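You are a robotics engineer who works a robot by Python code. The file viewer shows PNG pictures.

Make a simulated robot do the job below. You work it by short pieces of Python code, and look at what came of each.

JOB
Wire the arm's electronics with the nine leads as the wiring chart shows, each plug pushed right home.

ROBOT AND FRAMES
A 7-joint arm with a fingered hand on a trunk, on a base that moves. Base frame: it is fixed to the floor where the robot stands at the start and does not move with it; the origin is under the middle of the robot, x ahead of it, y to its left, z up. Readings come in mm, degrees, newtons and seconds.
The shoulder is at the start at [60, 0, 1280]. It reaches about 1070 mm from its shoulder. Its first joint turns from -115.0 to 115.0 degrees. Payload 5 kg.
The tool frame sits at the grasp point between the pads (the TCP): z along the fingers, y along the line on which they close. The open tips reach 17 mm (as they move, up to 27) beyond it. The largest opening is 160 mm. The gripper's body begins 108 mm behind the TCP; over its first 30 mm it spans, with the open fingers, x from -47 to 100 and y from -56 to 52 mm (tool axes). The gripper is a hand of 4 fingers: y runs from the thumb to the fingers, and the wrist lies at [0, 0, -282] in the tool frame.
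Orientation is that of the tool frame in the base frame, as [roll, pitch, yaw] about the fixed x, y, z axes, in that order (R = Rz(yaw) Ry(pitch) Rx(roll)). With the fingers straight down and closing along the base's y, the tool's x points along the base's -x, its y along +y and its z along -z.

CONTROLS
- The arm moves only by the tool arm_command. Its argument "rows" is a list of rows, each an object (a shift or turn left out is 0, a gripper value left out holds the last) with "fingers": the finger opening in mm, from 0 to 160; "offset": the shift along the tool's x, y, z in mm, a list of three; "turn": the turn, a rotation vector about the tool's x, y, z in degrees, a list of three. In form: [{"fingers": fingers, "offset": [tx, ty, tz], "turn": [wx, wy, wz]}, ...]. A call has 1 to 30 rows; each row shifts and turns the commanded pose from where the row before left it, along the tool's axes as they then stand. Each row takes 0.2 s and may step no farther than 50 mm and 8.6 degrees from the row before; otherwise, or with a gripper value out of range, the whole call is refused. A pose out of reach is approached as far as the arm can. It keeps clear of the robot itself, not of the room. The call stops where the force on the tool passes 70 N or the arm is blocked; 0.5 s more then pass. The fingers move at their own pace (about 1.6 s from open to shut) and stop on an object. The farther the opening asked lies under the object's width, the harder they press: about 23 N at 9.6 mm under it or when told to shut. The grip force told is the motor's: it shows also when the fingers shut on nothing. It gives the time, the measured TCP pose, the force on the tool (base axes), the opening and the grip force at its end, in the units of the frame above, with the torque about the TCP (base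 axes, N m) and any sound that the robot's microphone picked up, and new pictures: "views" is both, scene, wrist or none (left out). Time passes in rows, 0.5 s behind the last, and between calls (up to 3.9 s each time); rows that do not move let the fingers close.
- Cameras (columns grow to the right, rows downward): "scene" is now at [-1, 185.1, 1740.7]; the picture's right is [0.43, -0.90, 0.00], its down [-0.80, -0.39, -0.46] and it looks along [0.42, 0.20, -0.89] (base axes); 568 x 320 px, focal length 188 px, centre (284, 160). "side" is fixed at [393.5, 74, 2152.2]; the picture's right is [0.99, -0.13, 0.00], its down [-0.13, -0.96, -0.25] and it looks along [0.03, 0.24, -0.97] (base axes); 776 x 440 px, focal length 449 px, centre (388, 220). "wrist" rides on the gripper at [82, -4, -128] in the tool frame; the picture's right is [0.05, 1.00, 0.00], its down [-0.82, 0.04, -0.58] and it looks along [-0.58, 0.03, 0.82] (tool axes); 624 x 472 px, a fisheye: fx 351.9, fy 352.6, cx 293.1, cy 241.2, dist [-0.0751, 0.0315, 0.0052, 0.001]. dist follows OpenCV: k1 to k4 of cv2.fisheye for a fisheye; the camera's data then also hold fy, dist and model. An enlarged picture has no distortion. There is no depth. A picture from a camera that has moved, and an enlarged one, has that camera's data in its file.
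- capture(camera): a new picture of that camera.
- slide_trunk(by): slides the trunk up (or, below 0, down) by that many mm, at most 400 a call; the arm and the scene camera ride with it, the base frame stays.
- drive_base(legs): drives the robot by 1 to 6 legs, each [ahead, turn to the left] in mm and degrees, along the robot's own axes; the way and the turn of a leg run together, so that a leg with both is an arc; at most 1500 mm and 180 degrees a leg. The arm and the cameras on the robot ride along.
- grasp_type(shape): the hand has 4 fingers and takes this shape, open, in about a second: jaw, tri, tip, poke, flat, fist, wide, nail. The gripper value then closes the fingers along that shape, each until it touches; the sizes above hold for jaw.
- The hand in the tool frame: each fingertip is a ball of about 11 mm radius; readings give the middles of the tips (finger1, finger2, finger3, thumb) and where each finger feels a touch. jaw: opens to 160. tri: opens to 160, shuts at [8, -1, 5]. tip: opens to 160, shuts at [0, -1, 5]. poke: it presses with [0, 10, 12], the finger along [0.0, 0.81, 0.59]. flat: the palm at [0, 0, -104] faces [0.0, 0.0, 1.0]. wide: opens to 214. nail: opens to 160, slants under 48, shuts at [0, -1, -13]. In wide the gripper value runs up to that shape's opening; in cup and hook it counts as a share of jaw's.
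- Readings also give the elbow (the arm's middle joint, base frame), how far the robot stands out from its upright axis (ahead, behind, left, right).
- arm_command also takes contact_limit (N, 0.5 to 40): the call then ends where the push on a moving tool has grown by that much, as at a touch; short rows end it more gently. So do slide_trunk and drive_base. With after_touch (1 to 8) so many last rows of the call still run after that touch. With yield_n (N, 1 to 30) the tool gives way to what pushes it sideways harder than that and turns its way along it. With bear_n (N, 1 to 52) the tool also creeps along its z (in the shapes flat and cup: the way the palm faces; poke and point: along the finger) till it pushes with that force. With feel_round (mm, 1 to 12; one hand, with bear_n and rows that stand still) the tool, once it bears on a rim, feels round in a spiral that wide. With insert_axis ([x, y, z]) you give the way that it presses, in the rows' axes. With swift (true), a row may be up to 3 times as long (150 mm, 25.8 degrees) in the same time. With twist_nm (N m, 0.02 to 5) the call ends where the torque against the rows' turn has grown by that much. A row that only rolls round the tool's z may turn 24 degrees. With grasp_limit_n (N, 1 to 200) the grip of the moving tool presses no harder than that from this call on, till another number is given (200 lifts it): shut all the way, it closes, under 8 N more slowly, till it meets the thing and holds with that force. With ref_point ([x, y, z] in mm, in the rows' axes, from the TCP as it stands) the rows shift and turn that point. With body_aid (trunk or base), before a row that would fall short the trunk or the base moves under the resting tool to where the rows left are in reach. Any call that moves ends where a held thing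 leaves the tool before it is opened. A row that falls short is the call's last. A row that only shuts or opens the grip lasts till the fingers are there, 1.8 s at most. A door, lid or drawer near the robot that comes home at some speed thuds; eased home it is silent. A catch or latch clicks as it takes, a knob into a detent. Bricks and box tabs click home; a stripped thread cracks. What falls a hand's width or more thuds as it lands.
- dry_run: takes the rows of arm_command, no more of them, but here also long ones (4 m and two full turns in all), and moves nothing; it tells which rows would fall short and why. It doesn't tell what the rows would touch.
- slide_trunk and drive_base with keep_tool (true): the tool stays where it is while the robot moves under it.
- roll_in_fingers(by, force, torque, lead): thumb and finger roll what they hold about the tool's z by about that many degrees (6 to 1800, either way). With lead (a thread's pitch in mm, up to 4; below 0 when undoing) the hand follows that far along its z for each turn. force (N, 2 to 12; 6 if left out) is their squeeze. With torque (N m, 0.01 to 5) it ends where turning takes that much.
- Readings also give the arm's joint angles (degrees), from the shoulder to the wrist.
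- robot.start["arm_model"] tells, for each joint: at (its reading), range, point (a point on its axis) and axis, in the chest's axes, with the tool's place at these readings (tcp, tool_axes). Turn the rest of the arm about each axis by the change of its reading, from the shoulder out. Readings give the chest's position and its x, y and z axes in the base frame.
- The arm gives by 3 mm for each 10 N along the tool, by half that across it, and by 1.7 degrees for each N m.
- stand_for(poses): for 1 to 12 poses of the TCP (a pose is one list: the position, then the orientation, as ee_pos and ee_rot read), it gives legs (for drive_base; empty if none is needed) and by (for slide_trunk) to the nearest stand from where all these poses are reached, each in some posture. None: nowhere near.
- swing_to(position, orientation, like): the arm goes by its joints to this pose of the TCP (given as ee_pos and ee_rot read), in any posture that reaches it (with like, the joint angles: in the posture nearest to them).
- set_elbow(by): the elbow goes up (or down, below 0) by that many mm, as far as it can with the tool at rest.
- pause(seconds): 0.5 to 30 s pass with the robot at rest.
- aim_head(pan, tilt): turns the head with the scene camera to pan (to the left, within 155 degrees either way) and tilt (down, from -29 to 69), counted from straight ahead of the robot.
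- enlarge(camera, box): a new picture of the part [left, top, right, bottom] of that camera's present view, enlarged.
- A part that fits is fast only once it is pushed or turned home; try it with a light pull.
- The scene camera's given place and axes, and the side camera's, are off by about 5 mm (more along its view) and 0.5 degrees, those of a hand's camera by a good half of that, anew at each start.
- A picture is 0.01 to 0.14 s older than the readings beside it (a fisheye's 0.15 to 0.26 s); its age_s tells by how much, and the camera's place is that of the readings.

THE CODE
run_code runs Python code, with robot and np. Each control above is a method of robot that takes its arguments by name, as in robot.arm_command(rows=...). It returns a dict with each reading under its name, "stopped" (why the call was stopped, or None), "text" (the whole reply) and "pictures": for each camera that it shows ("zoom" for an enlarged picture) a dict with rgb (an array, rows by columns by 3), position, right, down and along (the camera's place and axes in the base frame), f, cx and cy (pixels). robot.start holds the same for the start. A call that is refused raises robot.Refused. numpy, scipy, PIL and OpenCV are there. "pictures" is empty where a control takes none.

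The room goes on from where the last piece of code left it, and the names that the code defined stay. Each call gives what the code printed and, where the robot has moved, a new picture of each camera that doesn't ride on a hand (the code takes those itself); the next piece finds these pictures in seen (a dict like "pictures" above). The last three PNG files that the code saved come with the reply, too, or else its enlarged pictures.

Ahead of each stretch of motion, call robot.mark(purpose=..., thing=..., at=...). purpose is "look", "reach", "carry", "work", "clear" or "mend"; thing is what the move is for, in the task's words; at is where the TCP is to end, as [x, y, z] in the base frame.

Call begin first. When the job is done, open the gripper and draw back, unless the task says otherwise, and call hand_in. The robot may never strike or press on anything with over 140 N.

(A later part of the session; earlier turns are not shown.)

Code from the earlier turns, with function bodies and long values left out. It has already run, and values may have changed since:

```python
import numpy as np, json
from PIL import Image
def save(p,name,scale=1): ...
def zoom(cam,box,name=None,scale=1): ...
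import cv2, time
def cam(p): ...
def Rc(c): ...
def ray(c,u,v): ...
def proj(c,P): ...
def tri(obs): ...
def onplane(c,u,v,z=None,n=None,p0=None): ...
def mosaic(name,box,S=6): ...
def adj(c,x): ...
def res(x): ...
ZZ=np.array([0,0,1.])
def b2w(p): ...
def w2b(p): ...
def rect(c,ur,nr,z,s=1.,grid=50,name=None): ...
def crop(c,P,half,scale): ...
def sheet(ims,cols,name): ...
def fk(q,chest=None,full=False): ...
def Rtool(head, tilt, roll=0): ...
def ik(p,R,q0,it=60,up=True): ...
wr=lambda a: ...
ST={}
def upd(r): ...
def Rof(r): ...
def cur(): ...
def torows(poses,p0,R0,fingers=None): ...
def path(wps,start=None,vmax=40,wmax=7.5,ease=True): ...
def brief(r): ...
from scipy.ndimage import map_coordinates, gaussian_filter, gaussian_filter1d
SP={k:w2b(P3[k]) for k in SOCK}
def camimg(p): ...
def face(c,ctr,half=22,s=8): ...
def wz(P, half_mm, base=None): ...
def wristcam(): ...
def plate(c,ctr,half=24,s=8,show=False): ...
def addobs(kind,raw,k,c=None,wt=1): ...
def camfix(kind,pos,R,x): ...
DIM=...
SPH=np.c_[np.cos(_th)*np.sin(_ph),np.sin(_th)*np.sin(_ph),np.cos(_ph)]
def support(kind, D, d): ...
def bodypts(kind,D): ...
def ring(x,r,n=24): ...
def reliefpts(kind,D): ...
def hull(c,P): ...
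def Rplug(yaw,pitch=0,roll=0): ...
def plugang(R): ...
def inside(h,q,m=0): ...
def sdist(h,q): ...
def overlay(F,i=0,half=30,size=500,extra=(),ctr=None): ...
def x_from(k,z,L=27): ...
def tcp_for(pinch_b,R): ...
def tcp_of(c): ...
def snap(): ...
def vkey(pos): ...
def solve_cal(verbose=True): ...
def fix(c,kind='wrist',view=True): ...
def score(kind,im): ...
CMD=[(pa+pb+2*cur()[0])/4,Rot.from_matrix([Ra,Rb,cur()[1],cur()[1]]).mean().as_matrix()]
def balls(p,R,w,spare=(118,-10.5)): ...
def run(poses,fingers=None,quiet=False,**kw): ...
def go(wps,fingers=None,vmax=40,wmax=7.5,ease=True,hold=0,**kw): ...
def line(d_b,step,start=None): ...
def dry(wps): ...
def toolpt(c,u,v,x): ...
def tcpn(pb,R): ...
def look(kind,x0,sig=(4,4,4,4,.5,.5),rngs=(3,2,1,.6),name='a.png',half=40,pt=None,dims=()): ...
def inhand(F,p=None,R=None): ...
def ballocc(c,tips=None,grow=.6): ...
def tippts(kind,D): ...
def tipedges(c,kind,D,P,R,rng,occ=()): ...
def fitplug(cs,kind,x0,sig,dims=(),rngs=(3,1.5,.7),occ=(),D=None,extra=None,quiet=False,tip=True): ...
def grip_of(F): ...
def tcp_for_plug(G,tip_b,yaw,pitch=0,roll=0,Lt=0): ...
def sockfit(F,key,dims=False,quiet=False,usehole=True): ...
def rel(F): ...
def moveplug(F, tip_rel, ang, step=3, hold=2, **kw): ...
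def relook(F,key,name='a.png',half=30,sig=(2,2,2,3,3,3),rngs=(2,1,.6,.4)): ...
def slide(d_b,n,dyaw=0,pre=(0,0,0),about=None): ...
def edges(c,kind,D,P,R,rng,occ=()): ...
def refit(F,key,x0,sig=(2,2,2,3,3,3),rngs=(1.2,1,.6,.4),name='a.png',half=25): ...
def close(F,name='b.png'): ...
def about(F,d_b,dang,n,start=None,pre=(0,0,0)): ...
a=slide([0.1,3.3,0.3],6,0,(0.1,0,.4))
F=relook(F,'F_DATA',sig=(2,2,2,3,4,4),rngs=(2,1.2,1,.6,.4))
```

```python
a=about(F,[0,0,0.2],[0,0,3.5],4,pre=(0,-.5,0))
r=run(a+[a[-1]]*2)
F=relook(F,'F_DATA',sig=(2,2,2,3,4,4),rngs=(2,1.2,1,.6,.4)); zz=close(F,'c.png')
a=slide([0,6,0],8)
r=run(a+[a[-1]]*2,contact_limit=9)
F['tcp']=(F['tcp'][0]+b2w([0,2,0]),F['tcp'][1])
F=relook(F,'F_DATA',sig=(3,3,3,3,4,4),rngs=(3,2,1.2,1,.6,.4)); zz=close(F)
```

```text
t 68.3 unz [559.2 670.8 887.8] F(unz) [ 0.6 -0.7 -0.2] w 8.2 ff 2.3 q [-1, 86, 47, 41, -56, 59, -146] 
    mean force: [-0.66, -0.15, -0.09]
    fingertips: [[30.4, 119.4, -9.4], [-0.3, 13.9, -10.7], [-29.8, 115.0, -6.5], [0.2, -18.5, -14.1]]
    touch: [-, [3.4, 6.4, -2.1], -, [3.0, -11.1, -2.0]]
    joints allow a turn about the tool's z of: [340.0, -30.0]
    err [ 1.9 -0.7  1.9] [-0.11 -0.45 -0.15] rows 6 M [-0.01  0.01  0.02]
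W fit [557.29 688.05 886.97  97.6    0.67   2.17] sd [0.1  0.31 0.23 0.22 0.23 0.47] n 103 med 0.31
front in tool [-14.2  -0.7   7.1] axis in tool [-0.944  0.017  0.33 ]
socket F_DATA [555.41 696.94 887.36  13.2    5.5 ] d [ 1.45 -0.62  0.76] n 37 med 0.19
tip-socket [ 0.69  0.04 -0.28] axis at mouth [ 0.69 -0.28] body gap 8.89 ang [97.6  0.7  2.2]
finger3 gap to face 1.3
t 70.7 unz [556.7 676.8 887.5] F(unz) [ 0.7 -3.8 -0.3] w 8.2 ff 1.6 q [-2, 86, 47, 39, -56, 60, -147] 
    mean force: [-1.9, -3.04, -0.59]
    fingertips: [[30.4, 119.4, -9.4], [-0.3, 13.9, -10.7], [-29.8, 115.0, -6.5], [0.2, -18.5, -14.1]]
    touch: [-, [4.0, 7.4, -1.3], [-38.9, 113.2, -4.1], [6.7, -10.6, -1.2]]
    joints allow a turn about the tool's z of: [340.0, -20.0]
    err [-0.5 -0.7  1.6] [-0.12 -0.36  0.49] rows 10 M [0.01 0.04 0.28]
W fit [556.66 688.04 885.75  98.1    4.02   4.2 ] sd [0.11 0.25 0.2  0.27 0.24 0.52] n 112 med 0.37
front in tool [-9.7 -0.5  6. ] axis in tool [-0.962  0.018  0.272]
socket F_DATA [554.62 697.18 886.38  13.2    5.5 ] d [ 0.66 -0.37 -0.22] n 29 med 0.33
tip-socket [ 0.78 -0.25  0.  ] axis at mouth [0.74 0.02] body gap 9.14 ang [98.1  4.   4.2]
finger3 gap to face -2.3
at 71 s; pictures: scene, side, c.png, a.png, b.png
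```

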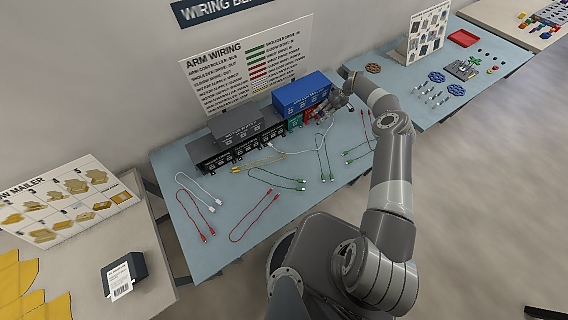

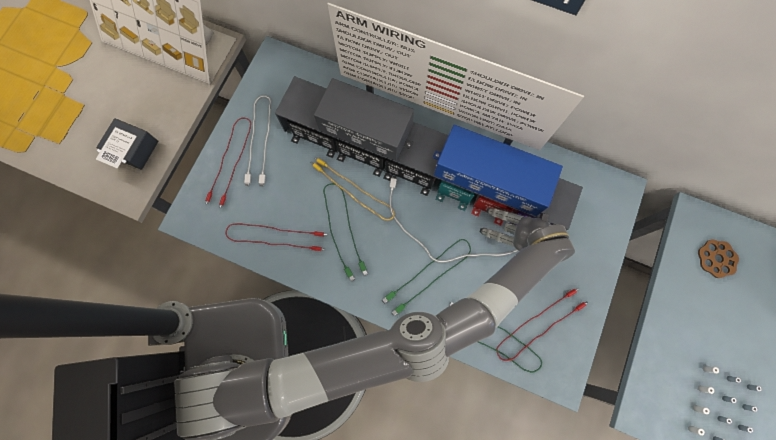

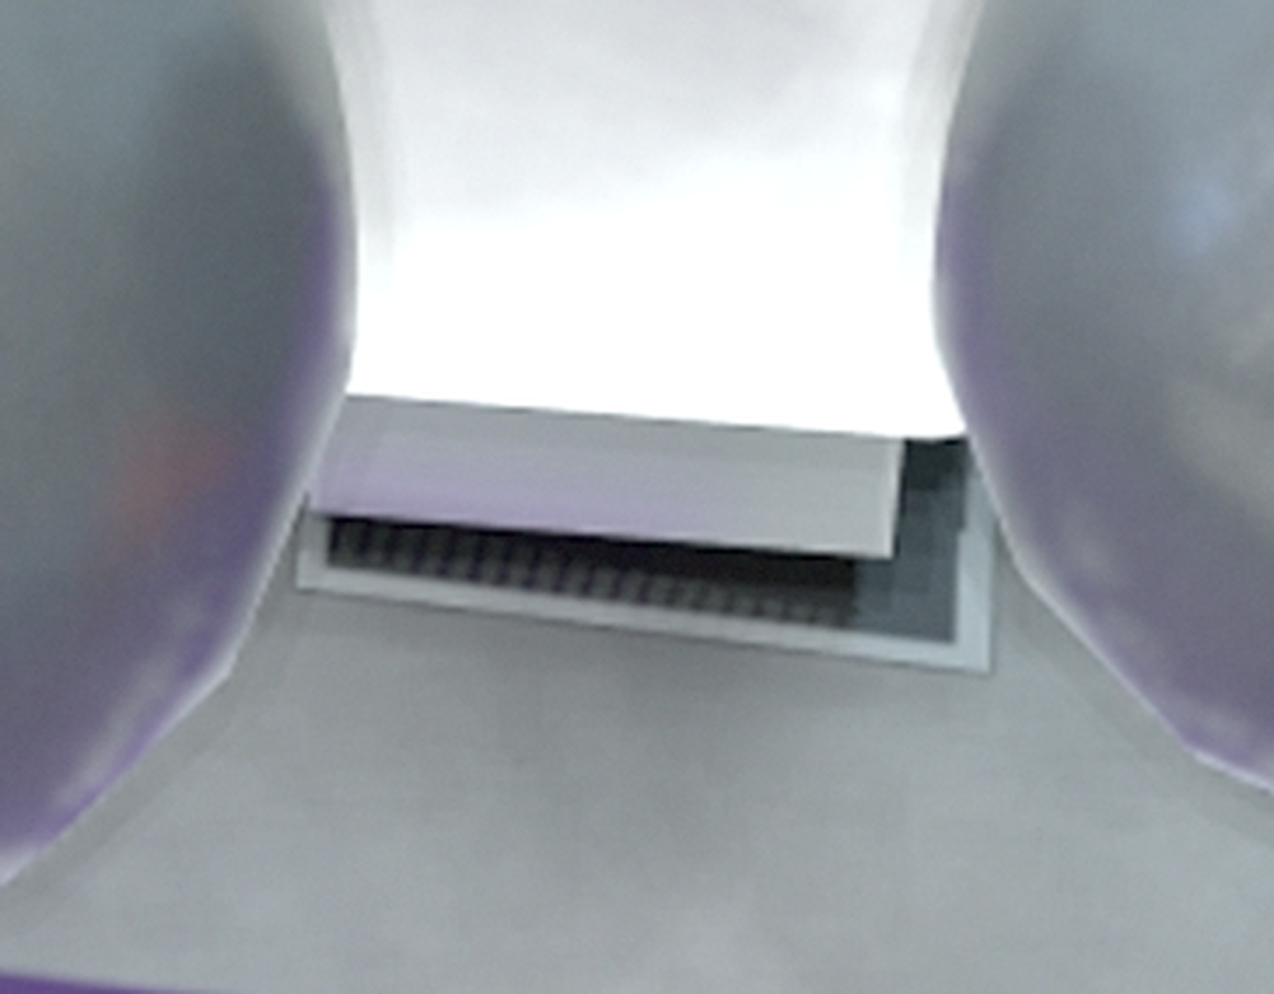

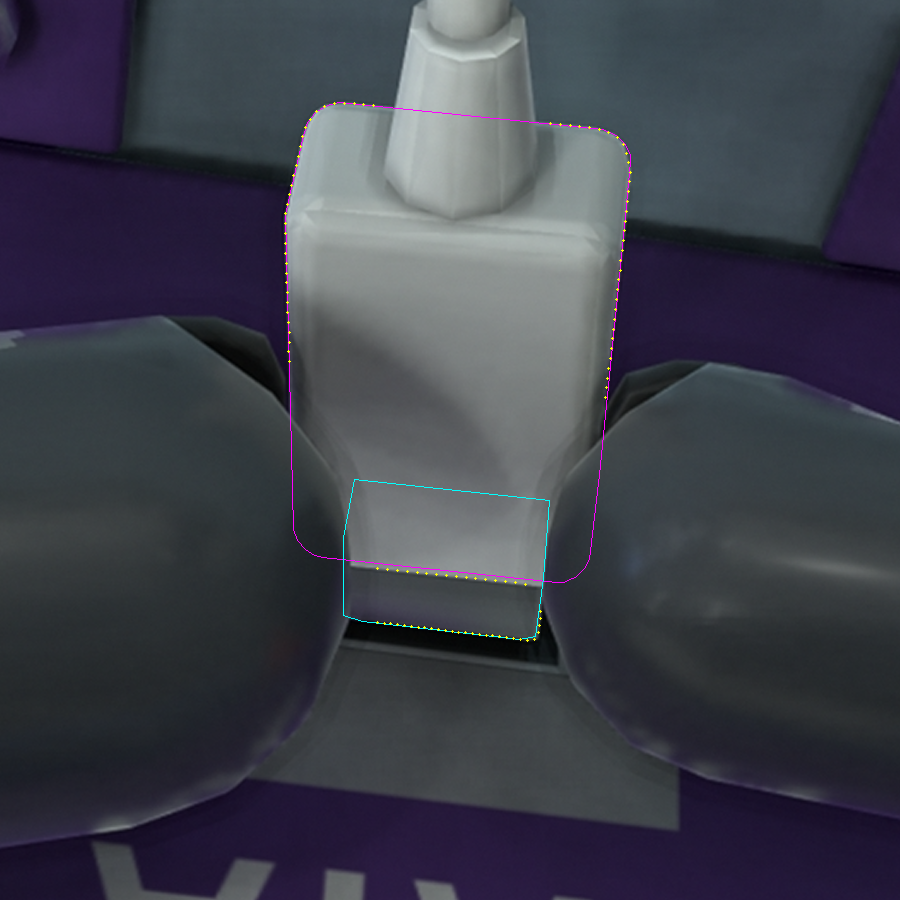

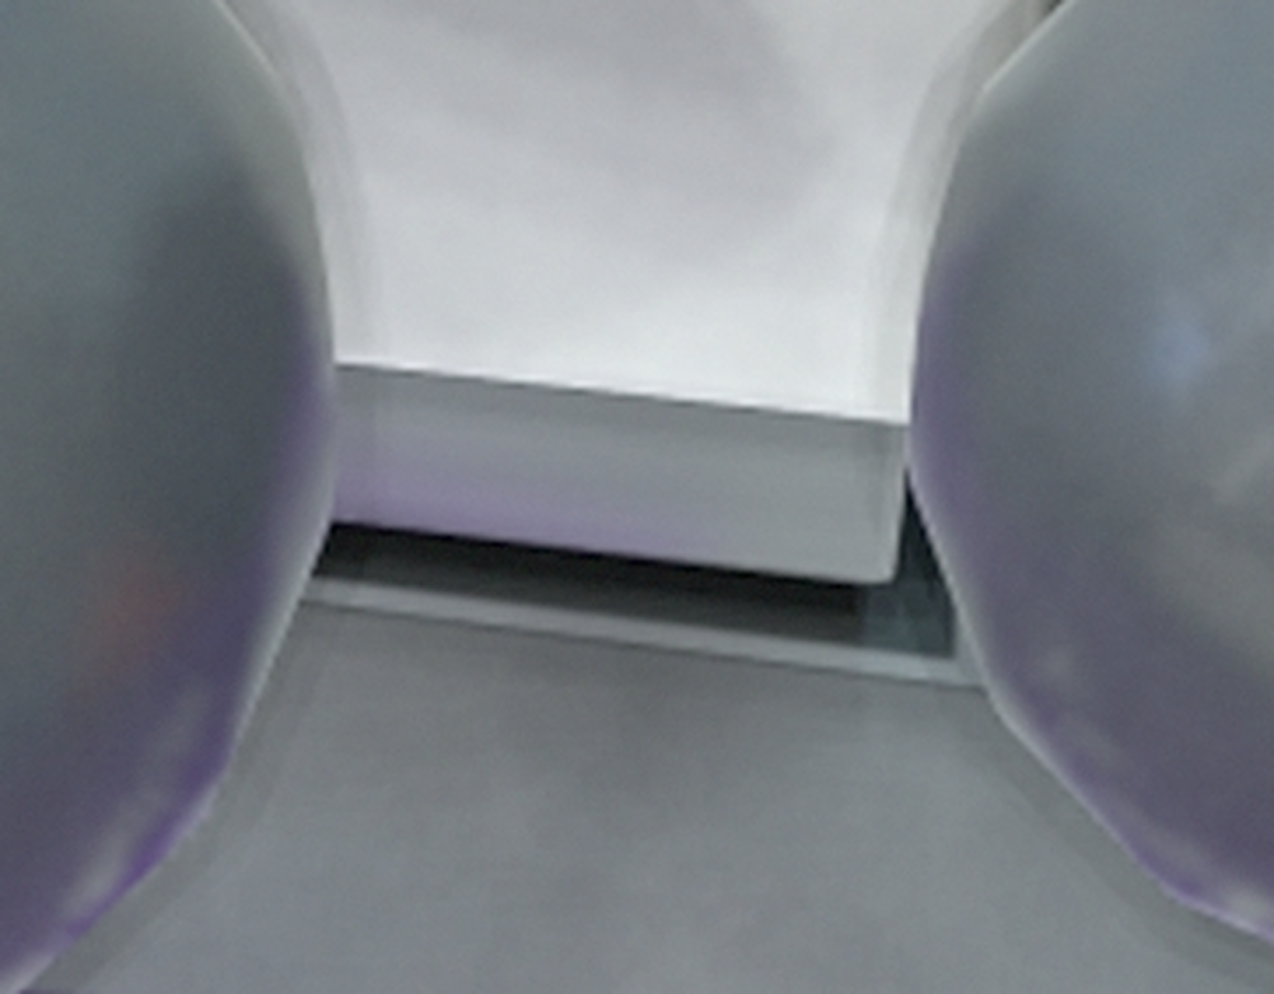

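```python
robot.mark(purpose='mend',thing='white lead plug',at=b2w([520,535,857]).round().tolist())
Rg=Rtool(25,22,6)
r=go([(CMD[0]+b2w([2,-22,0]),CMD[1]),(tcpn([545,590,885],Rtool(70,21,3)),Rtool(70,21,3)),(tcpn([520,535,872],Rg),Rg),(tcpn([520,535,858],Rg),Rg)],vmax=25,fingers=0,grasp_limit_n=4)
Rg=Rtool(25,25,3.5)
r=go([(tcpn([517,533.6,856],Rg),Rg)],vmax=2,wmax=1.2,fingers=22,hold=2)
F=look('W',[530,540,856.3,25,0,0],sig=(8,8,3,25,.5,.5),rngs=(5,5,3,2,1,.6))
```

```text
t 73.7 unz [519.1 536.7 859.7] F(unz) [0.8 0.2 1.1] w 7.8 ff 3.2 q [-15, 59, 4, 91, -46, 10, -28] 
    fingertips: [[30.7, 107.5, -1.7], [0.4, 13.1, -12.1], [-29.9, 106.7, -2.3], [0.5, -19.1, -13.0]]
    touch: [-, [2.9, 5.6, -1.5], -, [2.8, -9.8, -0.6]]
    joints allow a turn about the tool's z of: [310.0, -160.0]
    err [-1.1  1.5  2.3] [-0.14 -0.31  0.44] rows 13 M [ 0.01 -0.02  0.01]
t 75.3 unz [517.8 535.6 857. ] F(unz) [ 0.1  0.1 -0.6] w 21.4 ff 0.1 q [-25, 60, -7, 93, -44, 6, -21] 
    mean force: [0.0, 0.25, 0.02]
    fingertips: [[29.3, 125.9, -16.4], [0.5, 20.6, -10.3], [-30.5, 124.2, -12.9], [0.2, -23.1, -14.5]]
    joints allow a turn about the tool's z of: [310.0, -180.0]
    err [0.5 1.9 1.6] [ 0.09 -0.34  0.13] rows 7 M [ 0.    0.01 -0.01]
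W fit [531.54 537.6  856.4   24.29   0.22   0.04] sd [0.27 0.16 0.18 0.2  0.21 0.36] n 151 med 0.55
tcp cam [517.7 533.9 856.9] front in tool [-12.6  -2.6   6.3] axis in tool [-0.906 -0.016  0.422]
at 75 s; pictures: scene, side, a.png
```

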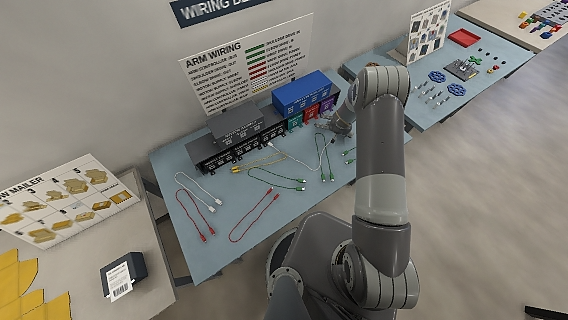

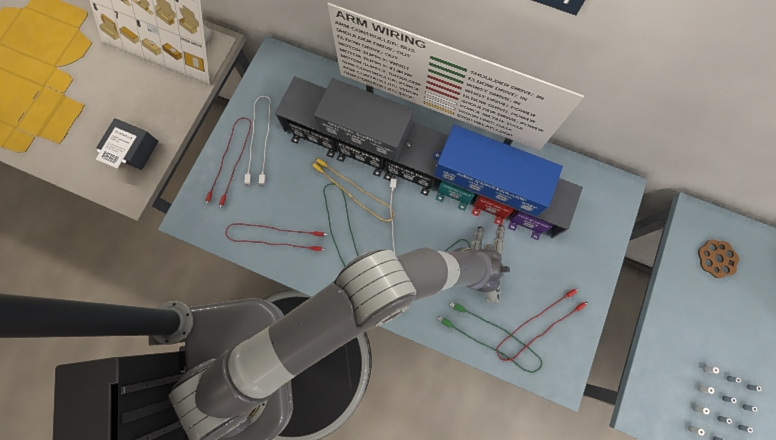

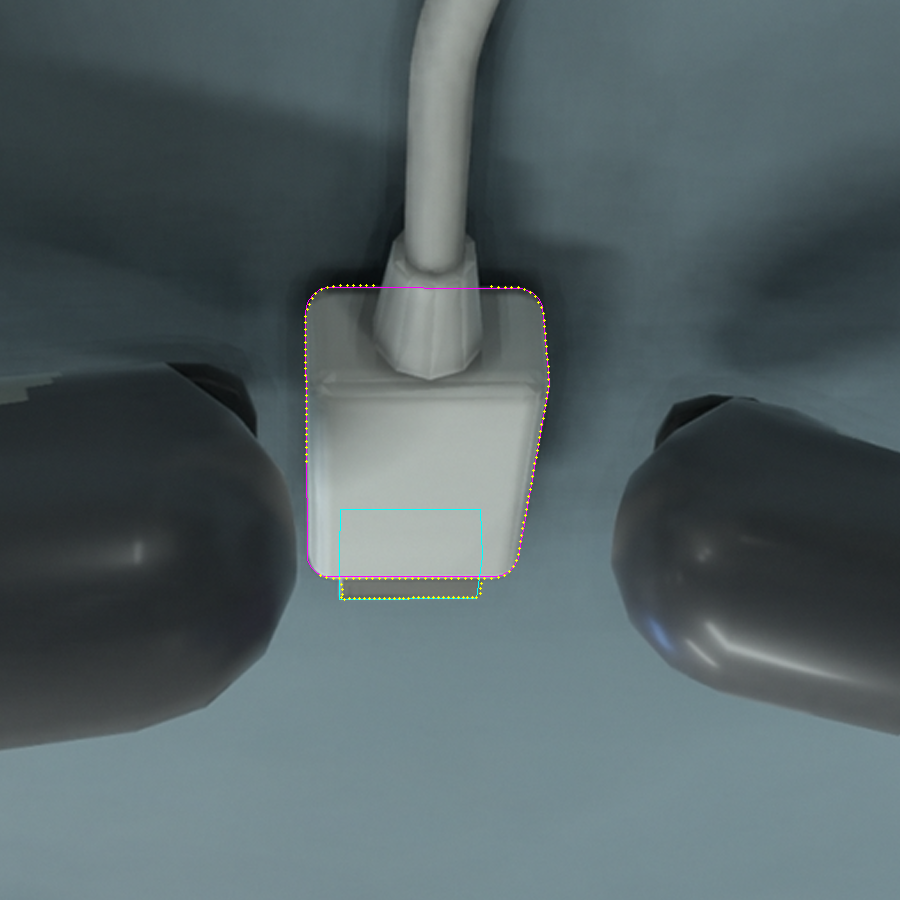

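```python
def goto_grip(F,back,dz,tilt=25,roll=3.5,skew=0,yc=-1.0,vmax=4,fingers=None,hold=1,via=None):
    p,R=F['tcp']; Rg=Rtool(F['x'][3]+skew,tilt,roll); tgt=F['P']-back*F['R'][:,0]+dz*ZZ-Rg[:,1]*yc
    Rc_=Rg@R.T@CMD[1] if False else Rg
    w=[(CMD[0]+tgt-p,Rc_)]
    if via is not None: w=[(w[0][0]+b2w(via),Rc_)]+w
    return go(w,vmax=vmax,wmax=3,fingers=fingers,hold=hold)
robot.mark(purpose='reach',thing='white lead plug',at=(F['P']-25*F['R'][:,0]).round().tolist())
r=goto_grip(F,25,-2.6)
F=look('W',F['x'],name='b.png')
```

```text
t 76.7 unz [507.7 528.5 854.2] F(unz) [0.7 1.1 0.3] w 21.4 ff 0.0 q [-27, 59, -9, 95, -43, 3, -18] 
    fingertips: [[30.5, 123.5, -12.9], [0.5, 20.6, -10.3], [-30.5, 124.2, -12.9], [0.2, -23.1, -14.5]]
    joints allow a turn about the tool's z of: [310.0, -180.0]
    err [-0.2  0.4  2. ] [ 0.09 -0.34  0.34] rows 6 M [-0.01 -0.01  0.02]
W fit [531.54 538.22 858.33  24.31   0.33   0.02] sd [0.34 0.17 0.19 0.16 0.21 0.34] n 167 med 0.35
tcp cam [508.8 528.1 857.3] front in tool [-22.9  -0.3   9.7] axis in tool [-0.906 -0.008  0.422]
at 77 s; pictures: scene, side, b.png
```

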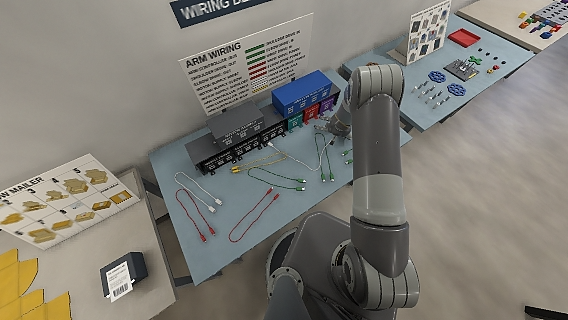

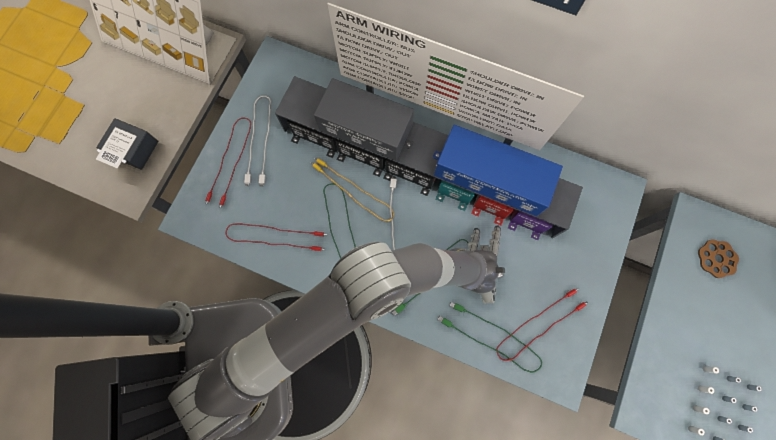

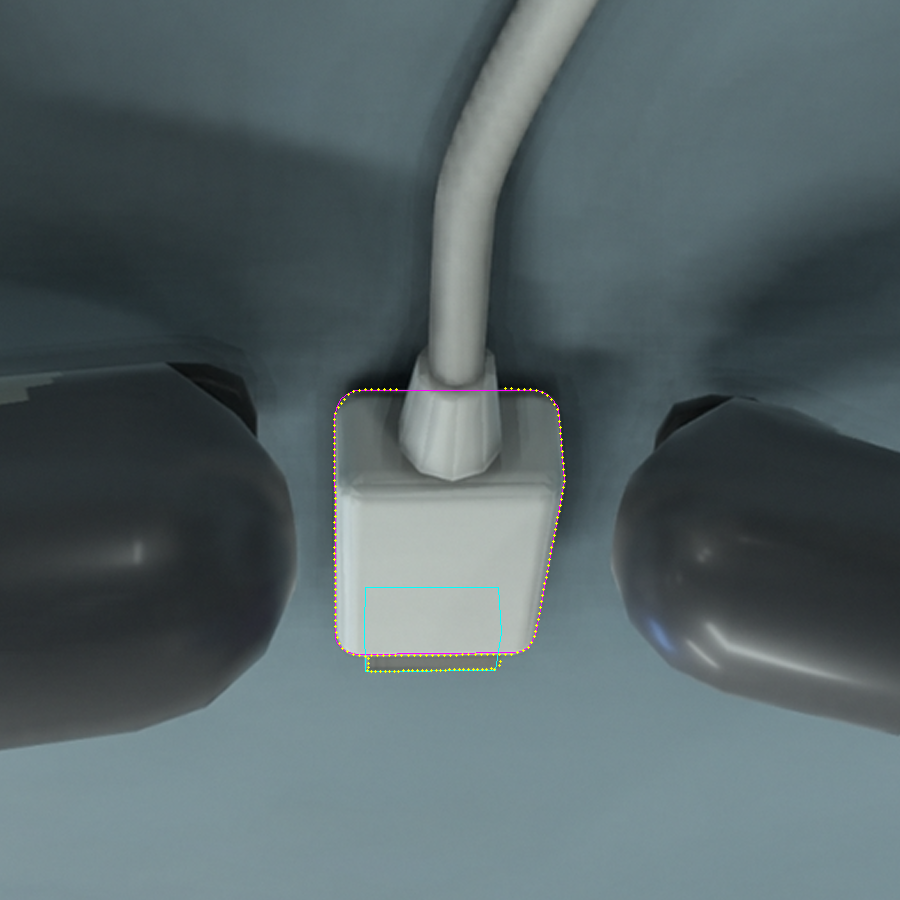

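```python
a=line([0.5,0.2,-1.9],1.0)
r=run(a+[a[-1]]*3,fingers=[22,22,0,0,0],grasp_limit_n=6)
F['c']=ST['cam']; F=look('W',F['x'],sig=(4,4,2,5,3,3),name='b.png'); F['c']=ST['cam']
robot.mark(purpose='carry',thing='white lead plug',at=b2w([556,660,884]).round().tolist())
r=run(line([0,0,6],3)+line([3,3,18],9,(CMD[0]+b2w([0,0,6]),CMD[1]))+[(CMD[0]+b2w([3,3,24]),CMD[1])]*2,fingers=0,grasp_limit_n=14)
F=relook(F,None,sig=(3,3,3,8,6,8),rngs=(3,2,1,1,.6,.4))
```

```text
t 78.5 unz [507.6 530.4 855. ] F(unz) [-2.   2.2  3.7] w 9.3 ff 6.0 q [-26, 59, -9, 95, -43, 3, -19] 
    mean force: [-0.27, 1.32, 2.49]
    fingertips: [[30.1, 118.9, -10.4], [0.0, 13.7, -11.4], [-30.1, 107.8, -2.1], [0.3, -19.8, -14.2]]
    touch: [[34.0, 117.8, -2.6], [-4.2, 7.0, -3.7], -, [-2.5, -9.6, -2.8]]
    joints allow a turn about the tool's z of: [310.0, -180.0]
    err [-0.7  2.1  4.7] [ 0.55 -0.04  0.29] rows 5 M [ 0.22  0.26 -0.04]
W fit [529.63 536.19 858.7   23.82  -1.07   0.04] sd [0.95 0.57 0.54 0.45 0.43 0.47] n 93 med 0.33
tcp cam [508.  529.  854.8] front in tool [-22.2  -2.2   6. ] axis in tool [-0.897 -0.016  0.441]
t 80.1 unz [511.5 531.4 876.5] F(unz) [ 0.8 -0.2 -0.6] w 6.9 ff 14.4 q [-25, 57, -7, 96, -44, 6, -21] 
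    mean force: [0.08, 0.03, -0.45]
    fingertips: [[29.3, 98.0, 2.9], [-0.3, 13.6, -10.8], [-30.1, 95.5, 3.8], [-0.7, -18.4, -12.9]]
    touch: [-, [-4.1, 6.8, -2.5], -, [-2.9, -9.5, -3.1]]
    joints allow a turn about the tool's z of: [300.0, -170.0]
    err [0.1 0.1 2.2] [ 0.04 -0.47  0.29] rows 7 M [0. 0. 0.]
W fit [533.74 536.75 879.09  21.54  -1.17  -1.49] sd [0.83 0.52 0.48 0.69 0.39 0.5 ] n 76 med 0.12
front in tool [-21.7  -2.5   6.5] axis in tool [-0.895 -0.056  0.442]
at 80 s; pictures: scene, side, b.png, a.png
```

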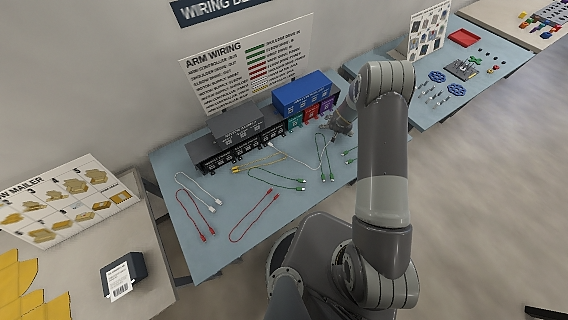

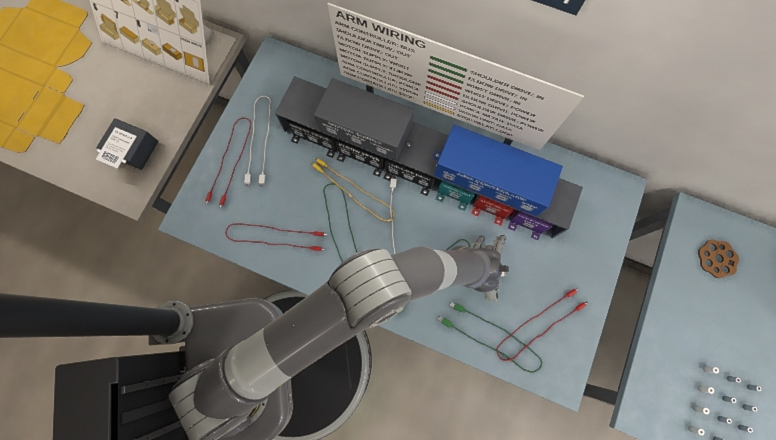

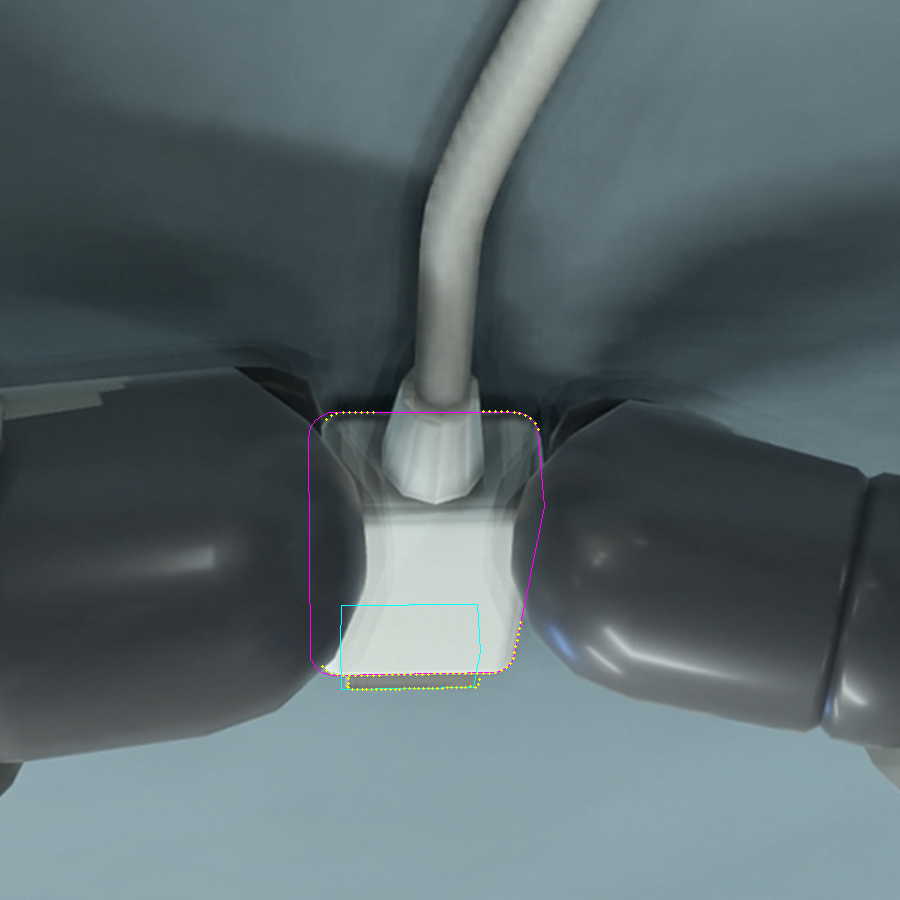

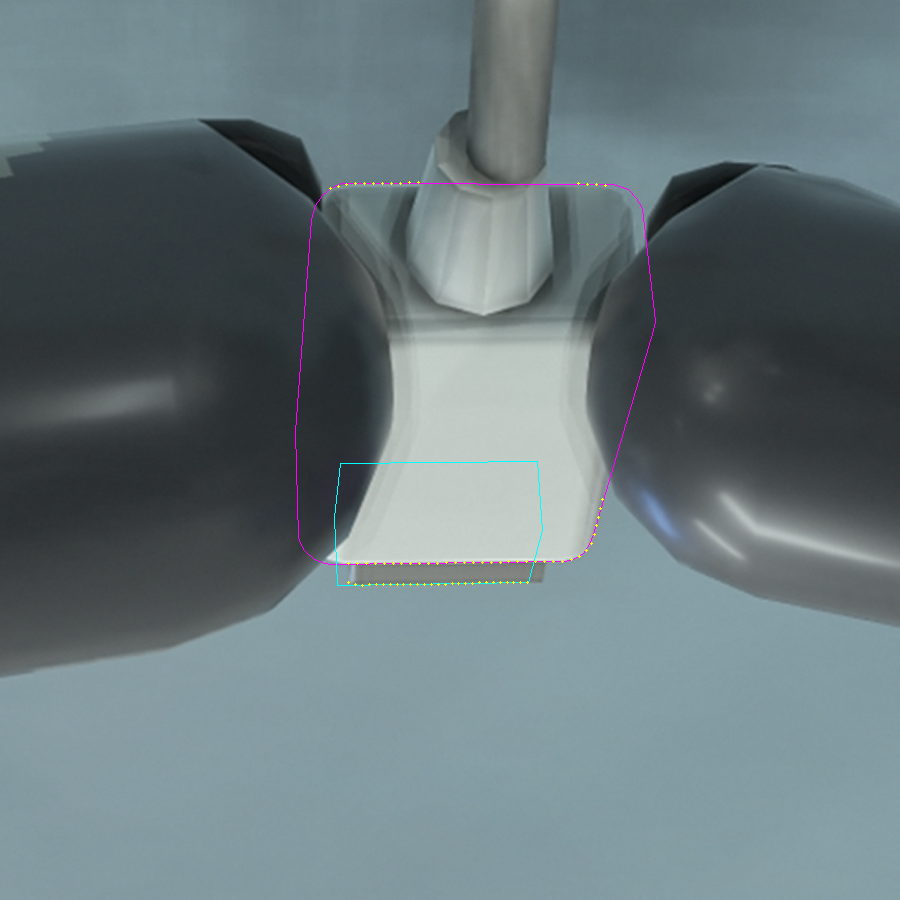

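```python
def fingermask(zq,c):
    im=zq['rgb'].astype(np.float32); im=gaussian_filter(im,(1,1,0)); mx,mn=im.max(2),im.min(2)
    p,R=tcp_of(c); T=np.array(c.get('tips',ST['fingertips'])); M=np.zeros(mx.shape,np.uint8); core=M.copy()
    for t,r,sg in((T[1],11,1),(T[3],12.5,-1)):
        t=t+[0,1.2,0]; o=np.array([0,25*sg,-10 if ST['shape']=='nail' else -22])
        cv2.fillConvexPoly(M,hull(zq,np.r_[p+R@t+SPH*(r+2.5),p+R@(t+o)+SPH*(r+2.5),p+R@(t+[6,-5*sg,10])+SPH*3.5]).round().astype(np.int32),1)
        cv2.fillConvexPoly(core,hull(zq,np.r_[p+R@t+SPH*(r-2.2),p+R@(t+o)+SPH*(r-2.2)]).round().astype(np.int32),1)
    ref=np.median(mx[core>0]) if core.any() else 60
    dark=(mx<ref*1.32+4)&((mx-mn)<.3*mx+6)&(M>0)
    m=cv2.morphologyEx((dark|(core>0)).astype(np.uint8),cv2.MORPH_OPEN,np.ones((5,5),np.uint8))
    n,lab=cv2.connectedComponents(m); m=np.isin(lab,np.unique(lab[core>0])).astype(np.uint8)*(lab>0)
    return cv2.dilate(cv2.morphologyEx(m.astype(np.uint8),cv2.MORPH_CLOSE,np.ones((7,7),np.uint8)),np.ones((7,7),np.uint8))
def unmasked(c,e):
    if 'mask' not in c or not len(e): return e
    i=np.clip(e.astype(int),0,c['mask'].shape[0]-1); return e[c['mask'][i[:,1],i[:,0]]==0]
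_edges,_tipedges=edges,tipedges
def edges(c,kind,D,P,R,rng,occ=()):
    e,k=_edges(c,kind,D,P,R,rng,() if 'mask' in c else occ); return unmasked(c,e),k
def tipedges(c,kind,D,P,R,rng,occ=()):
    return unmasked(c,_tipedges(c,kind,D,P,R,rng,() if 'mask' in c else occ))
def snap():
    c=camimg(robot.capture(camera='wrist')['pictures']['wrist']); c['tips']=ST['fingertips']; ST['cam']=c; return c
zq=F['cs'][0]; zq['mask']=fingermask(zq,F['c'])
x0=F['x'].copy(); a=w2b(F['R'][:,0]); x0[:3]+=3*w2b(ray(zq,312,312))+[-.2,.5,0]; x0[3]+=1.5
F=refit(F,None,x0,sig=(4,4,4,6,6,6),rngs=(1,1,1,.6,.4))
im=zq['rgb'].copy(); im[zq['mask']>0,0]+=60; Image.fromarray(im).save('b.png')
```

```text
W fit [534.04 537.32 878.84  25.63  -0.99   0.47] sd [0.88 0.51 0.49 0.34 0.4  0.43] n 92 med 0.29
front in tool [-22.1  -2.1   7. ] axis in tool [-0.896  0.015  0.444]
at 80 s; pictures: a.png, b.png
```

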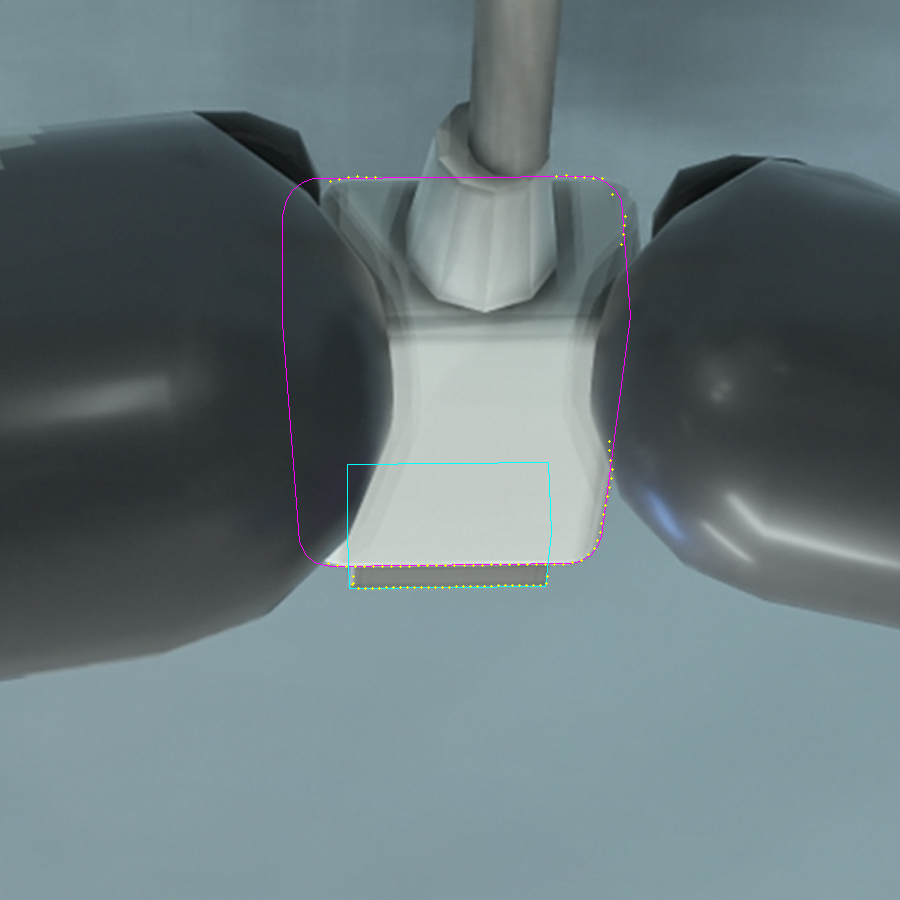

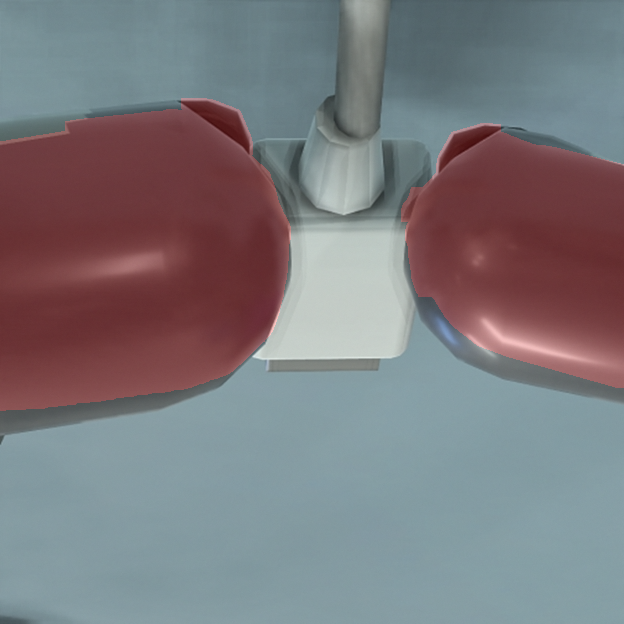

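```python
def relook(F,key,name='a.png',half=30,sig=(2,2,2,3,3,3),rngs=(2,1,1,.6,.4),x0=None):
    c=snap(); p,R=tcp_of(c); kind=F['kind']; x0=inhand(F,p,R) if x0 is None else x0
    z=wz(b2w(x0[:3])-Rplug(*x0[3:])[:,0]*6,half,c); zq=fix(z,view=False); zq['mask']=fingermask(zq,c)
    G=fitplug([zq],kind,x0,sig,rngs=rngs,occ=ballocc(c)); G['tcp']=(p,R); G['z']=z; G['c']=c
    print('front in tool',(R.T@(G['P']-p)).round(1),'axis in tool',(R.T@G['R'][:,0]).round(3))
    if key: sockfit(G,key); rel(G)
    if name: overlay(G,0,half*.85,900,ctr=G['P']-G['R'][:,0]*6).save(name)
    return G
def setpose(F,x):
    F['x']=np.array(x,float); F['P']=b2w(F['x'][:3]); F['R']=Rplug(*F['x'][3:])
x=F['x'].copy(); x[:3]+=2.2*w2b(ray(zq,312,312)); x[3]=22.6; x[5]=-1.3; setpose(F,x)
G=grip_of(F); S=SP['F_DATA']+[1.3,-.6,.6]; tgt=tcp_for_plug(G,S+[.7,-7,0],94.5,0,0,9); off=CMD[0]-cur()[0]
r=go([(b2w([548,590,892]),Rtool(70,25,2)),(tgt[0]+off+b2w([2,-20,1]),tgt[1]),(tgt[0]+off,tgt[1])],vmax=25,hold=2)
F=relook(F,'F_DATA',sig=(3,3,3,4,4,4))
```

```text
t 83.1 unz [557.3 655.8 884.6] F(unz) [-0.3 -0.3  0.1] w 6.8 ff 14.2 q [7, 88, 56, 45, -56, 58, -150] 
    mean force: [0.06, 0.21, -0.21]
    fingertips: [[30.6, 97.1, 4.1], [-0.3, 13.6, -10.8], [-29.7, 93.5, 4.2], [-0.7, -18.4, -12.9]]
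    touch: [-, [-4.8, 7.4, -2.0], -, [-2.6, -10.5, -2.3]]
    joints allow a turn about the tool's z of: [350.0, -20.0]
    err [ 0.1 -0.   2. ] [-0.04 -0.33  0.08] rows 14 M [-0.01  0.02  0.  ]
W fit [556.15 680.67 889.28  95.34   0.21   0.71] sd [0.22 0.91 0.44 0.32 0.38 0.37] n 91 med 0.15
front in tool [-22.2  -2.3   7.3] axis in tool [-0.9   -0.025  0.435]
socket F_DATA [555.39 697.06 887.75  13.2    5.5 ] d [ 1.43 -0.49  1.15] n 58 med 0.15
tip-socket [-0.08 -7.43  1.57] axis at mouth [-0.77  1.59] body gap 16.39 ang [95.3  0.2  0.7]
finger3 gap to face 11.3
at 83 s; pictures: scene, side, a.png
```

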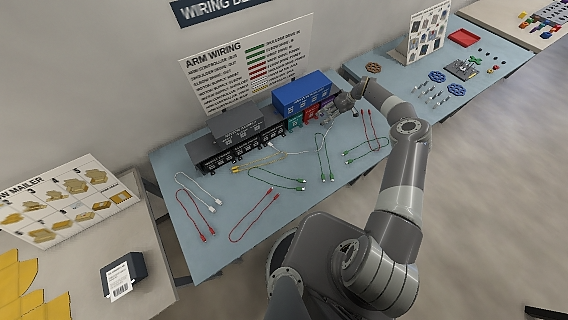

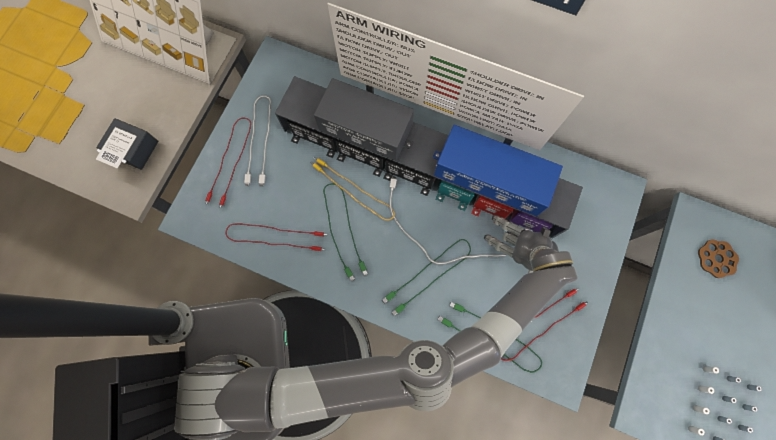

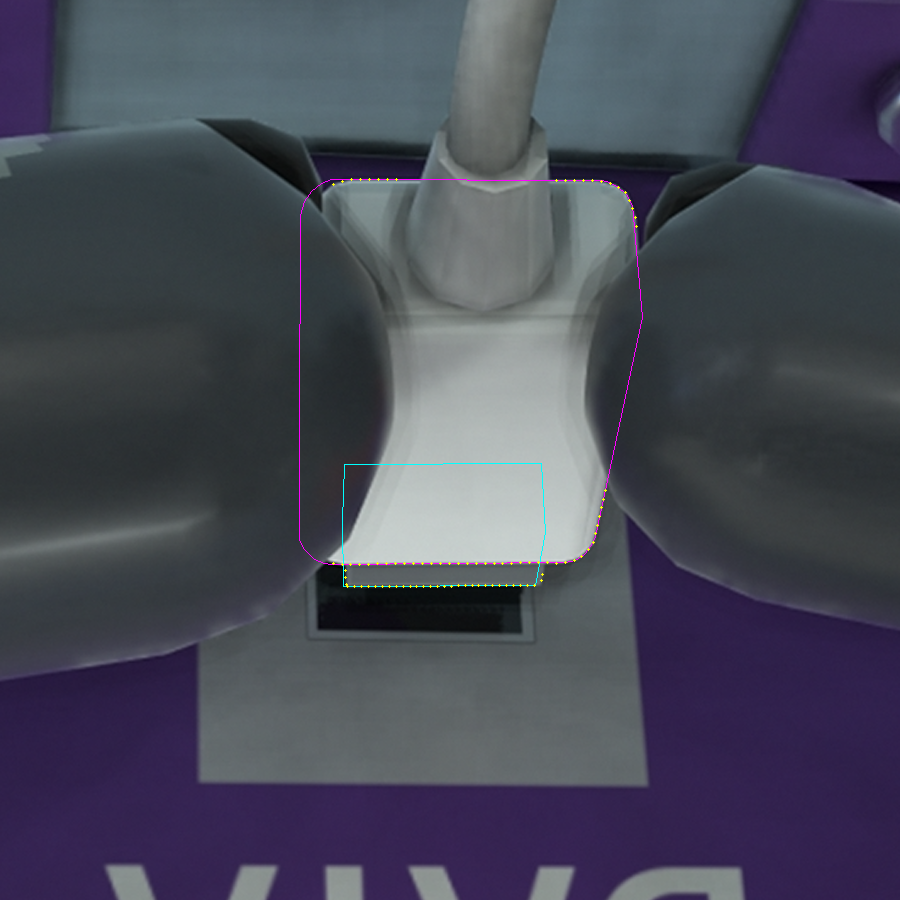

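```python
DIM['W'].update(Wt=12.0,Lc=7.5)
x=F['x'].copy(); x[:3]+=4.2*w2b(ray(F['cs'][0],312,312)); x[3]-=1.5
F=refit(F,'F_DATA',x,sig=(2,1.5,2,1.5,3,3),rngs=(.6,.6,.4)); zz=close(F)
```

```text
W fit [555.95 681.49 888.85  95.26   0.4    0.72] sd [0.21 0.89 0.43 0.29 0.39 0.41] n 92 med 0.61
front in tool [-22.8  -2.3   8. ] axis in tool [-0.902 -0.026  0.432]
socket F_DATA [555.39 697.06 887.75  13.2    5.5 ] d [ 1.43 -0.49  1.15] n 58 med 0.15
tip-socket [-0.26 -6.61  1.16] axis at mouth [-0.87  1.21] body gap 15.57 ang [95.3  0.4  0.7]
finger3 gap to face 11.3
at 83 s; pictures: a.png, b.png
```

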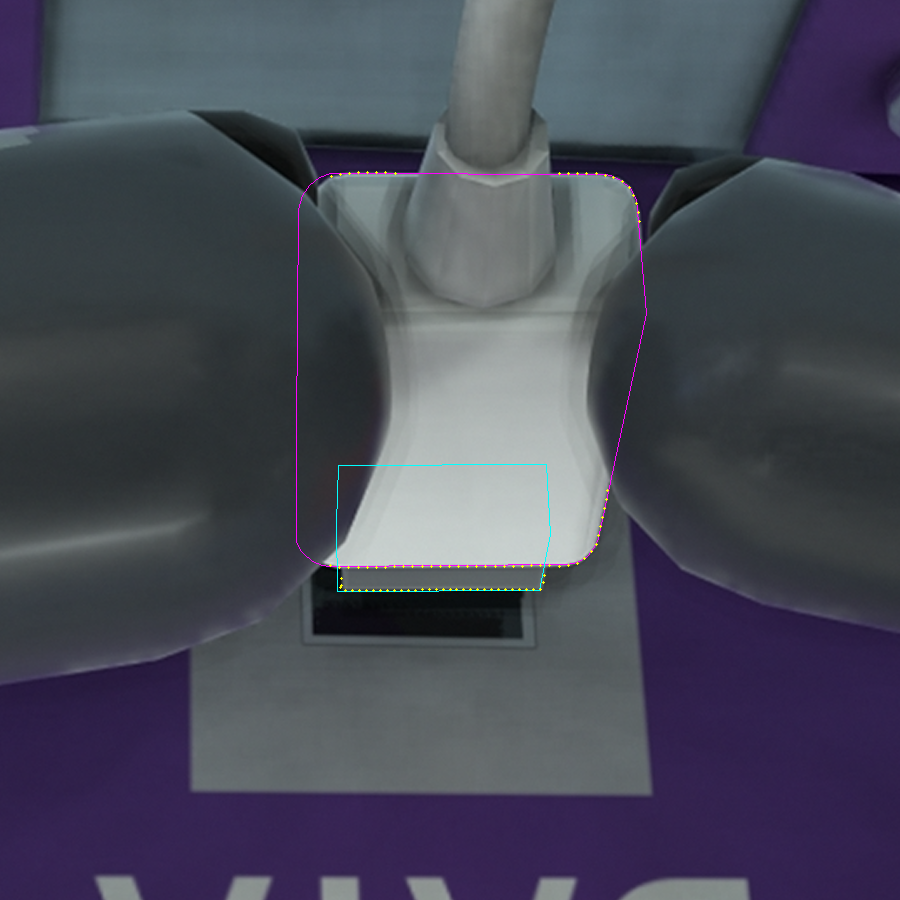

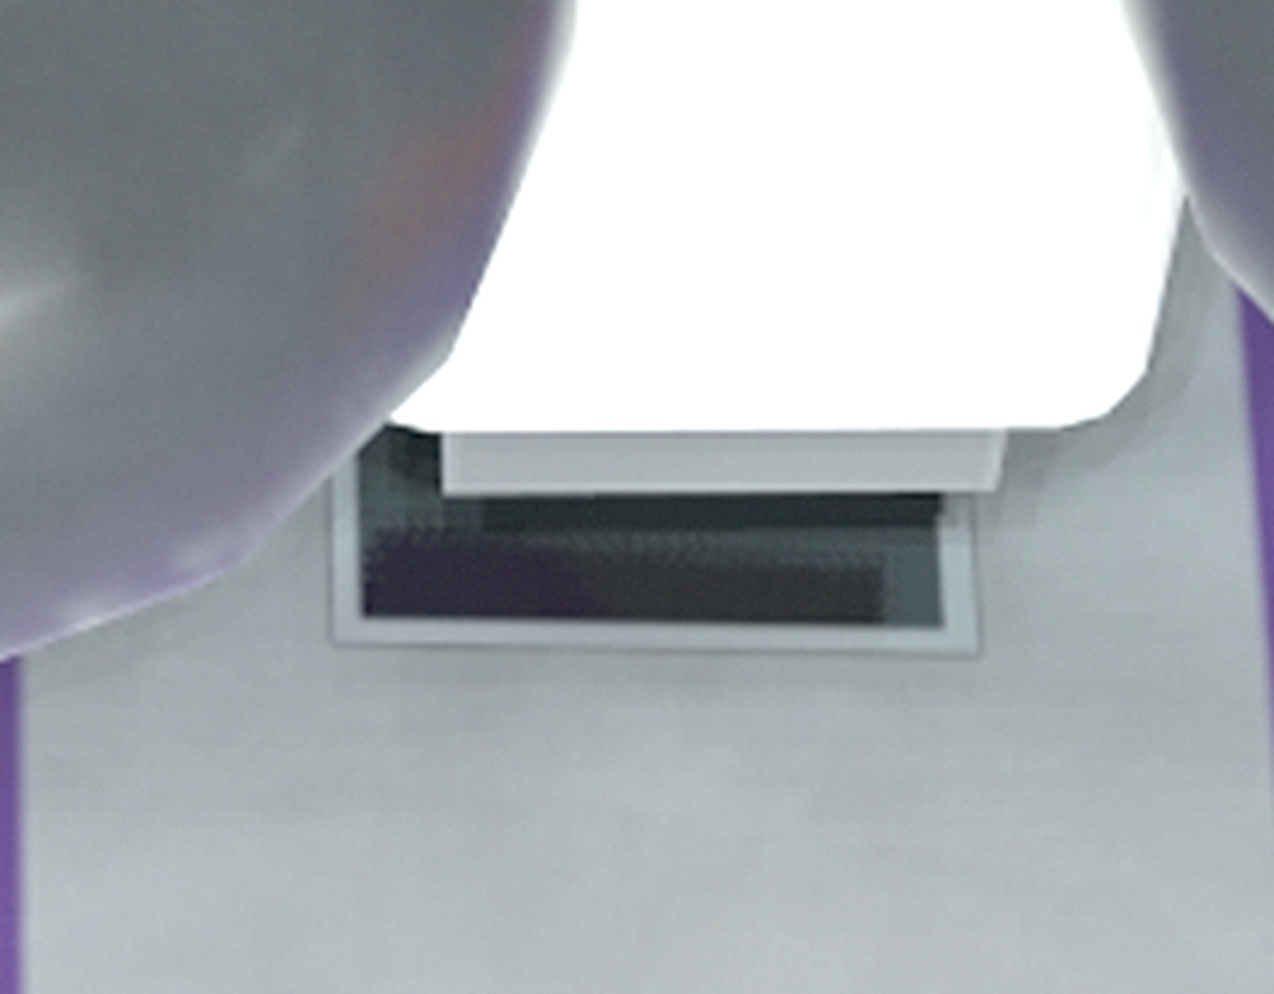

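```python
DIM['W'].update(Wt=12.1)
_fitplug=fitplug
def fitplug(cs,kind,x0,sig,dims=(),**kw):
    if not dims and 'mask' in cs[0]: dims=('Lc',)
    return _fitplug(cs,kind,x0,sig,dims=dims,**kw)
F=refit(F,'F_DATA',x,sig=(3,4,3,2,3,3),rngs=(.6,.6,.4))
```

```text
W fit [555.7  682.85 888.29  94.95   1.28   0.59   6.84] sd [0.19 0.79 0.39 0.29 0.33 0.36 0.47] n 95 med 0.16
front in tool [-23.8  -2.2   9.2] axis in tool [-0.908 -0.03   0.417]
socket F_DATA [555.39 697.06 887.75  13.2    5.5 ] d [ 1.43 -0.49  1.15] n 58 med 0.15
tip-socket [-0.47 -5.25  0.75] axis at mouth [-0.92  0.87] body gap 14.22 ang [95.   1.3  0.6]
finger3 gap to face 11.3
at 83 s; pictures: a.png
```

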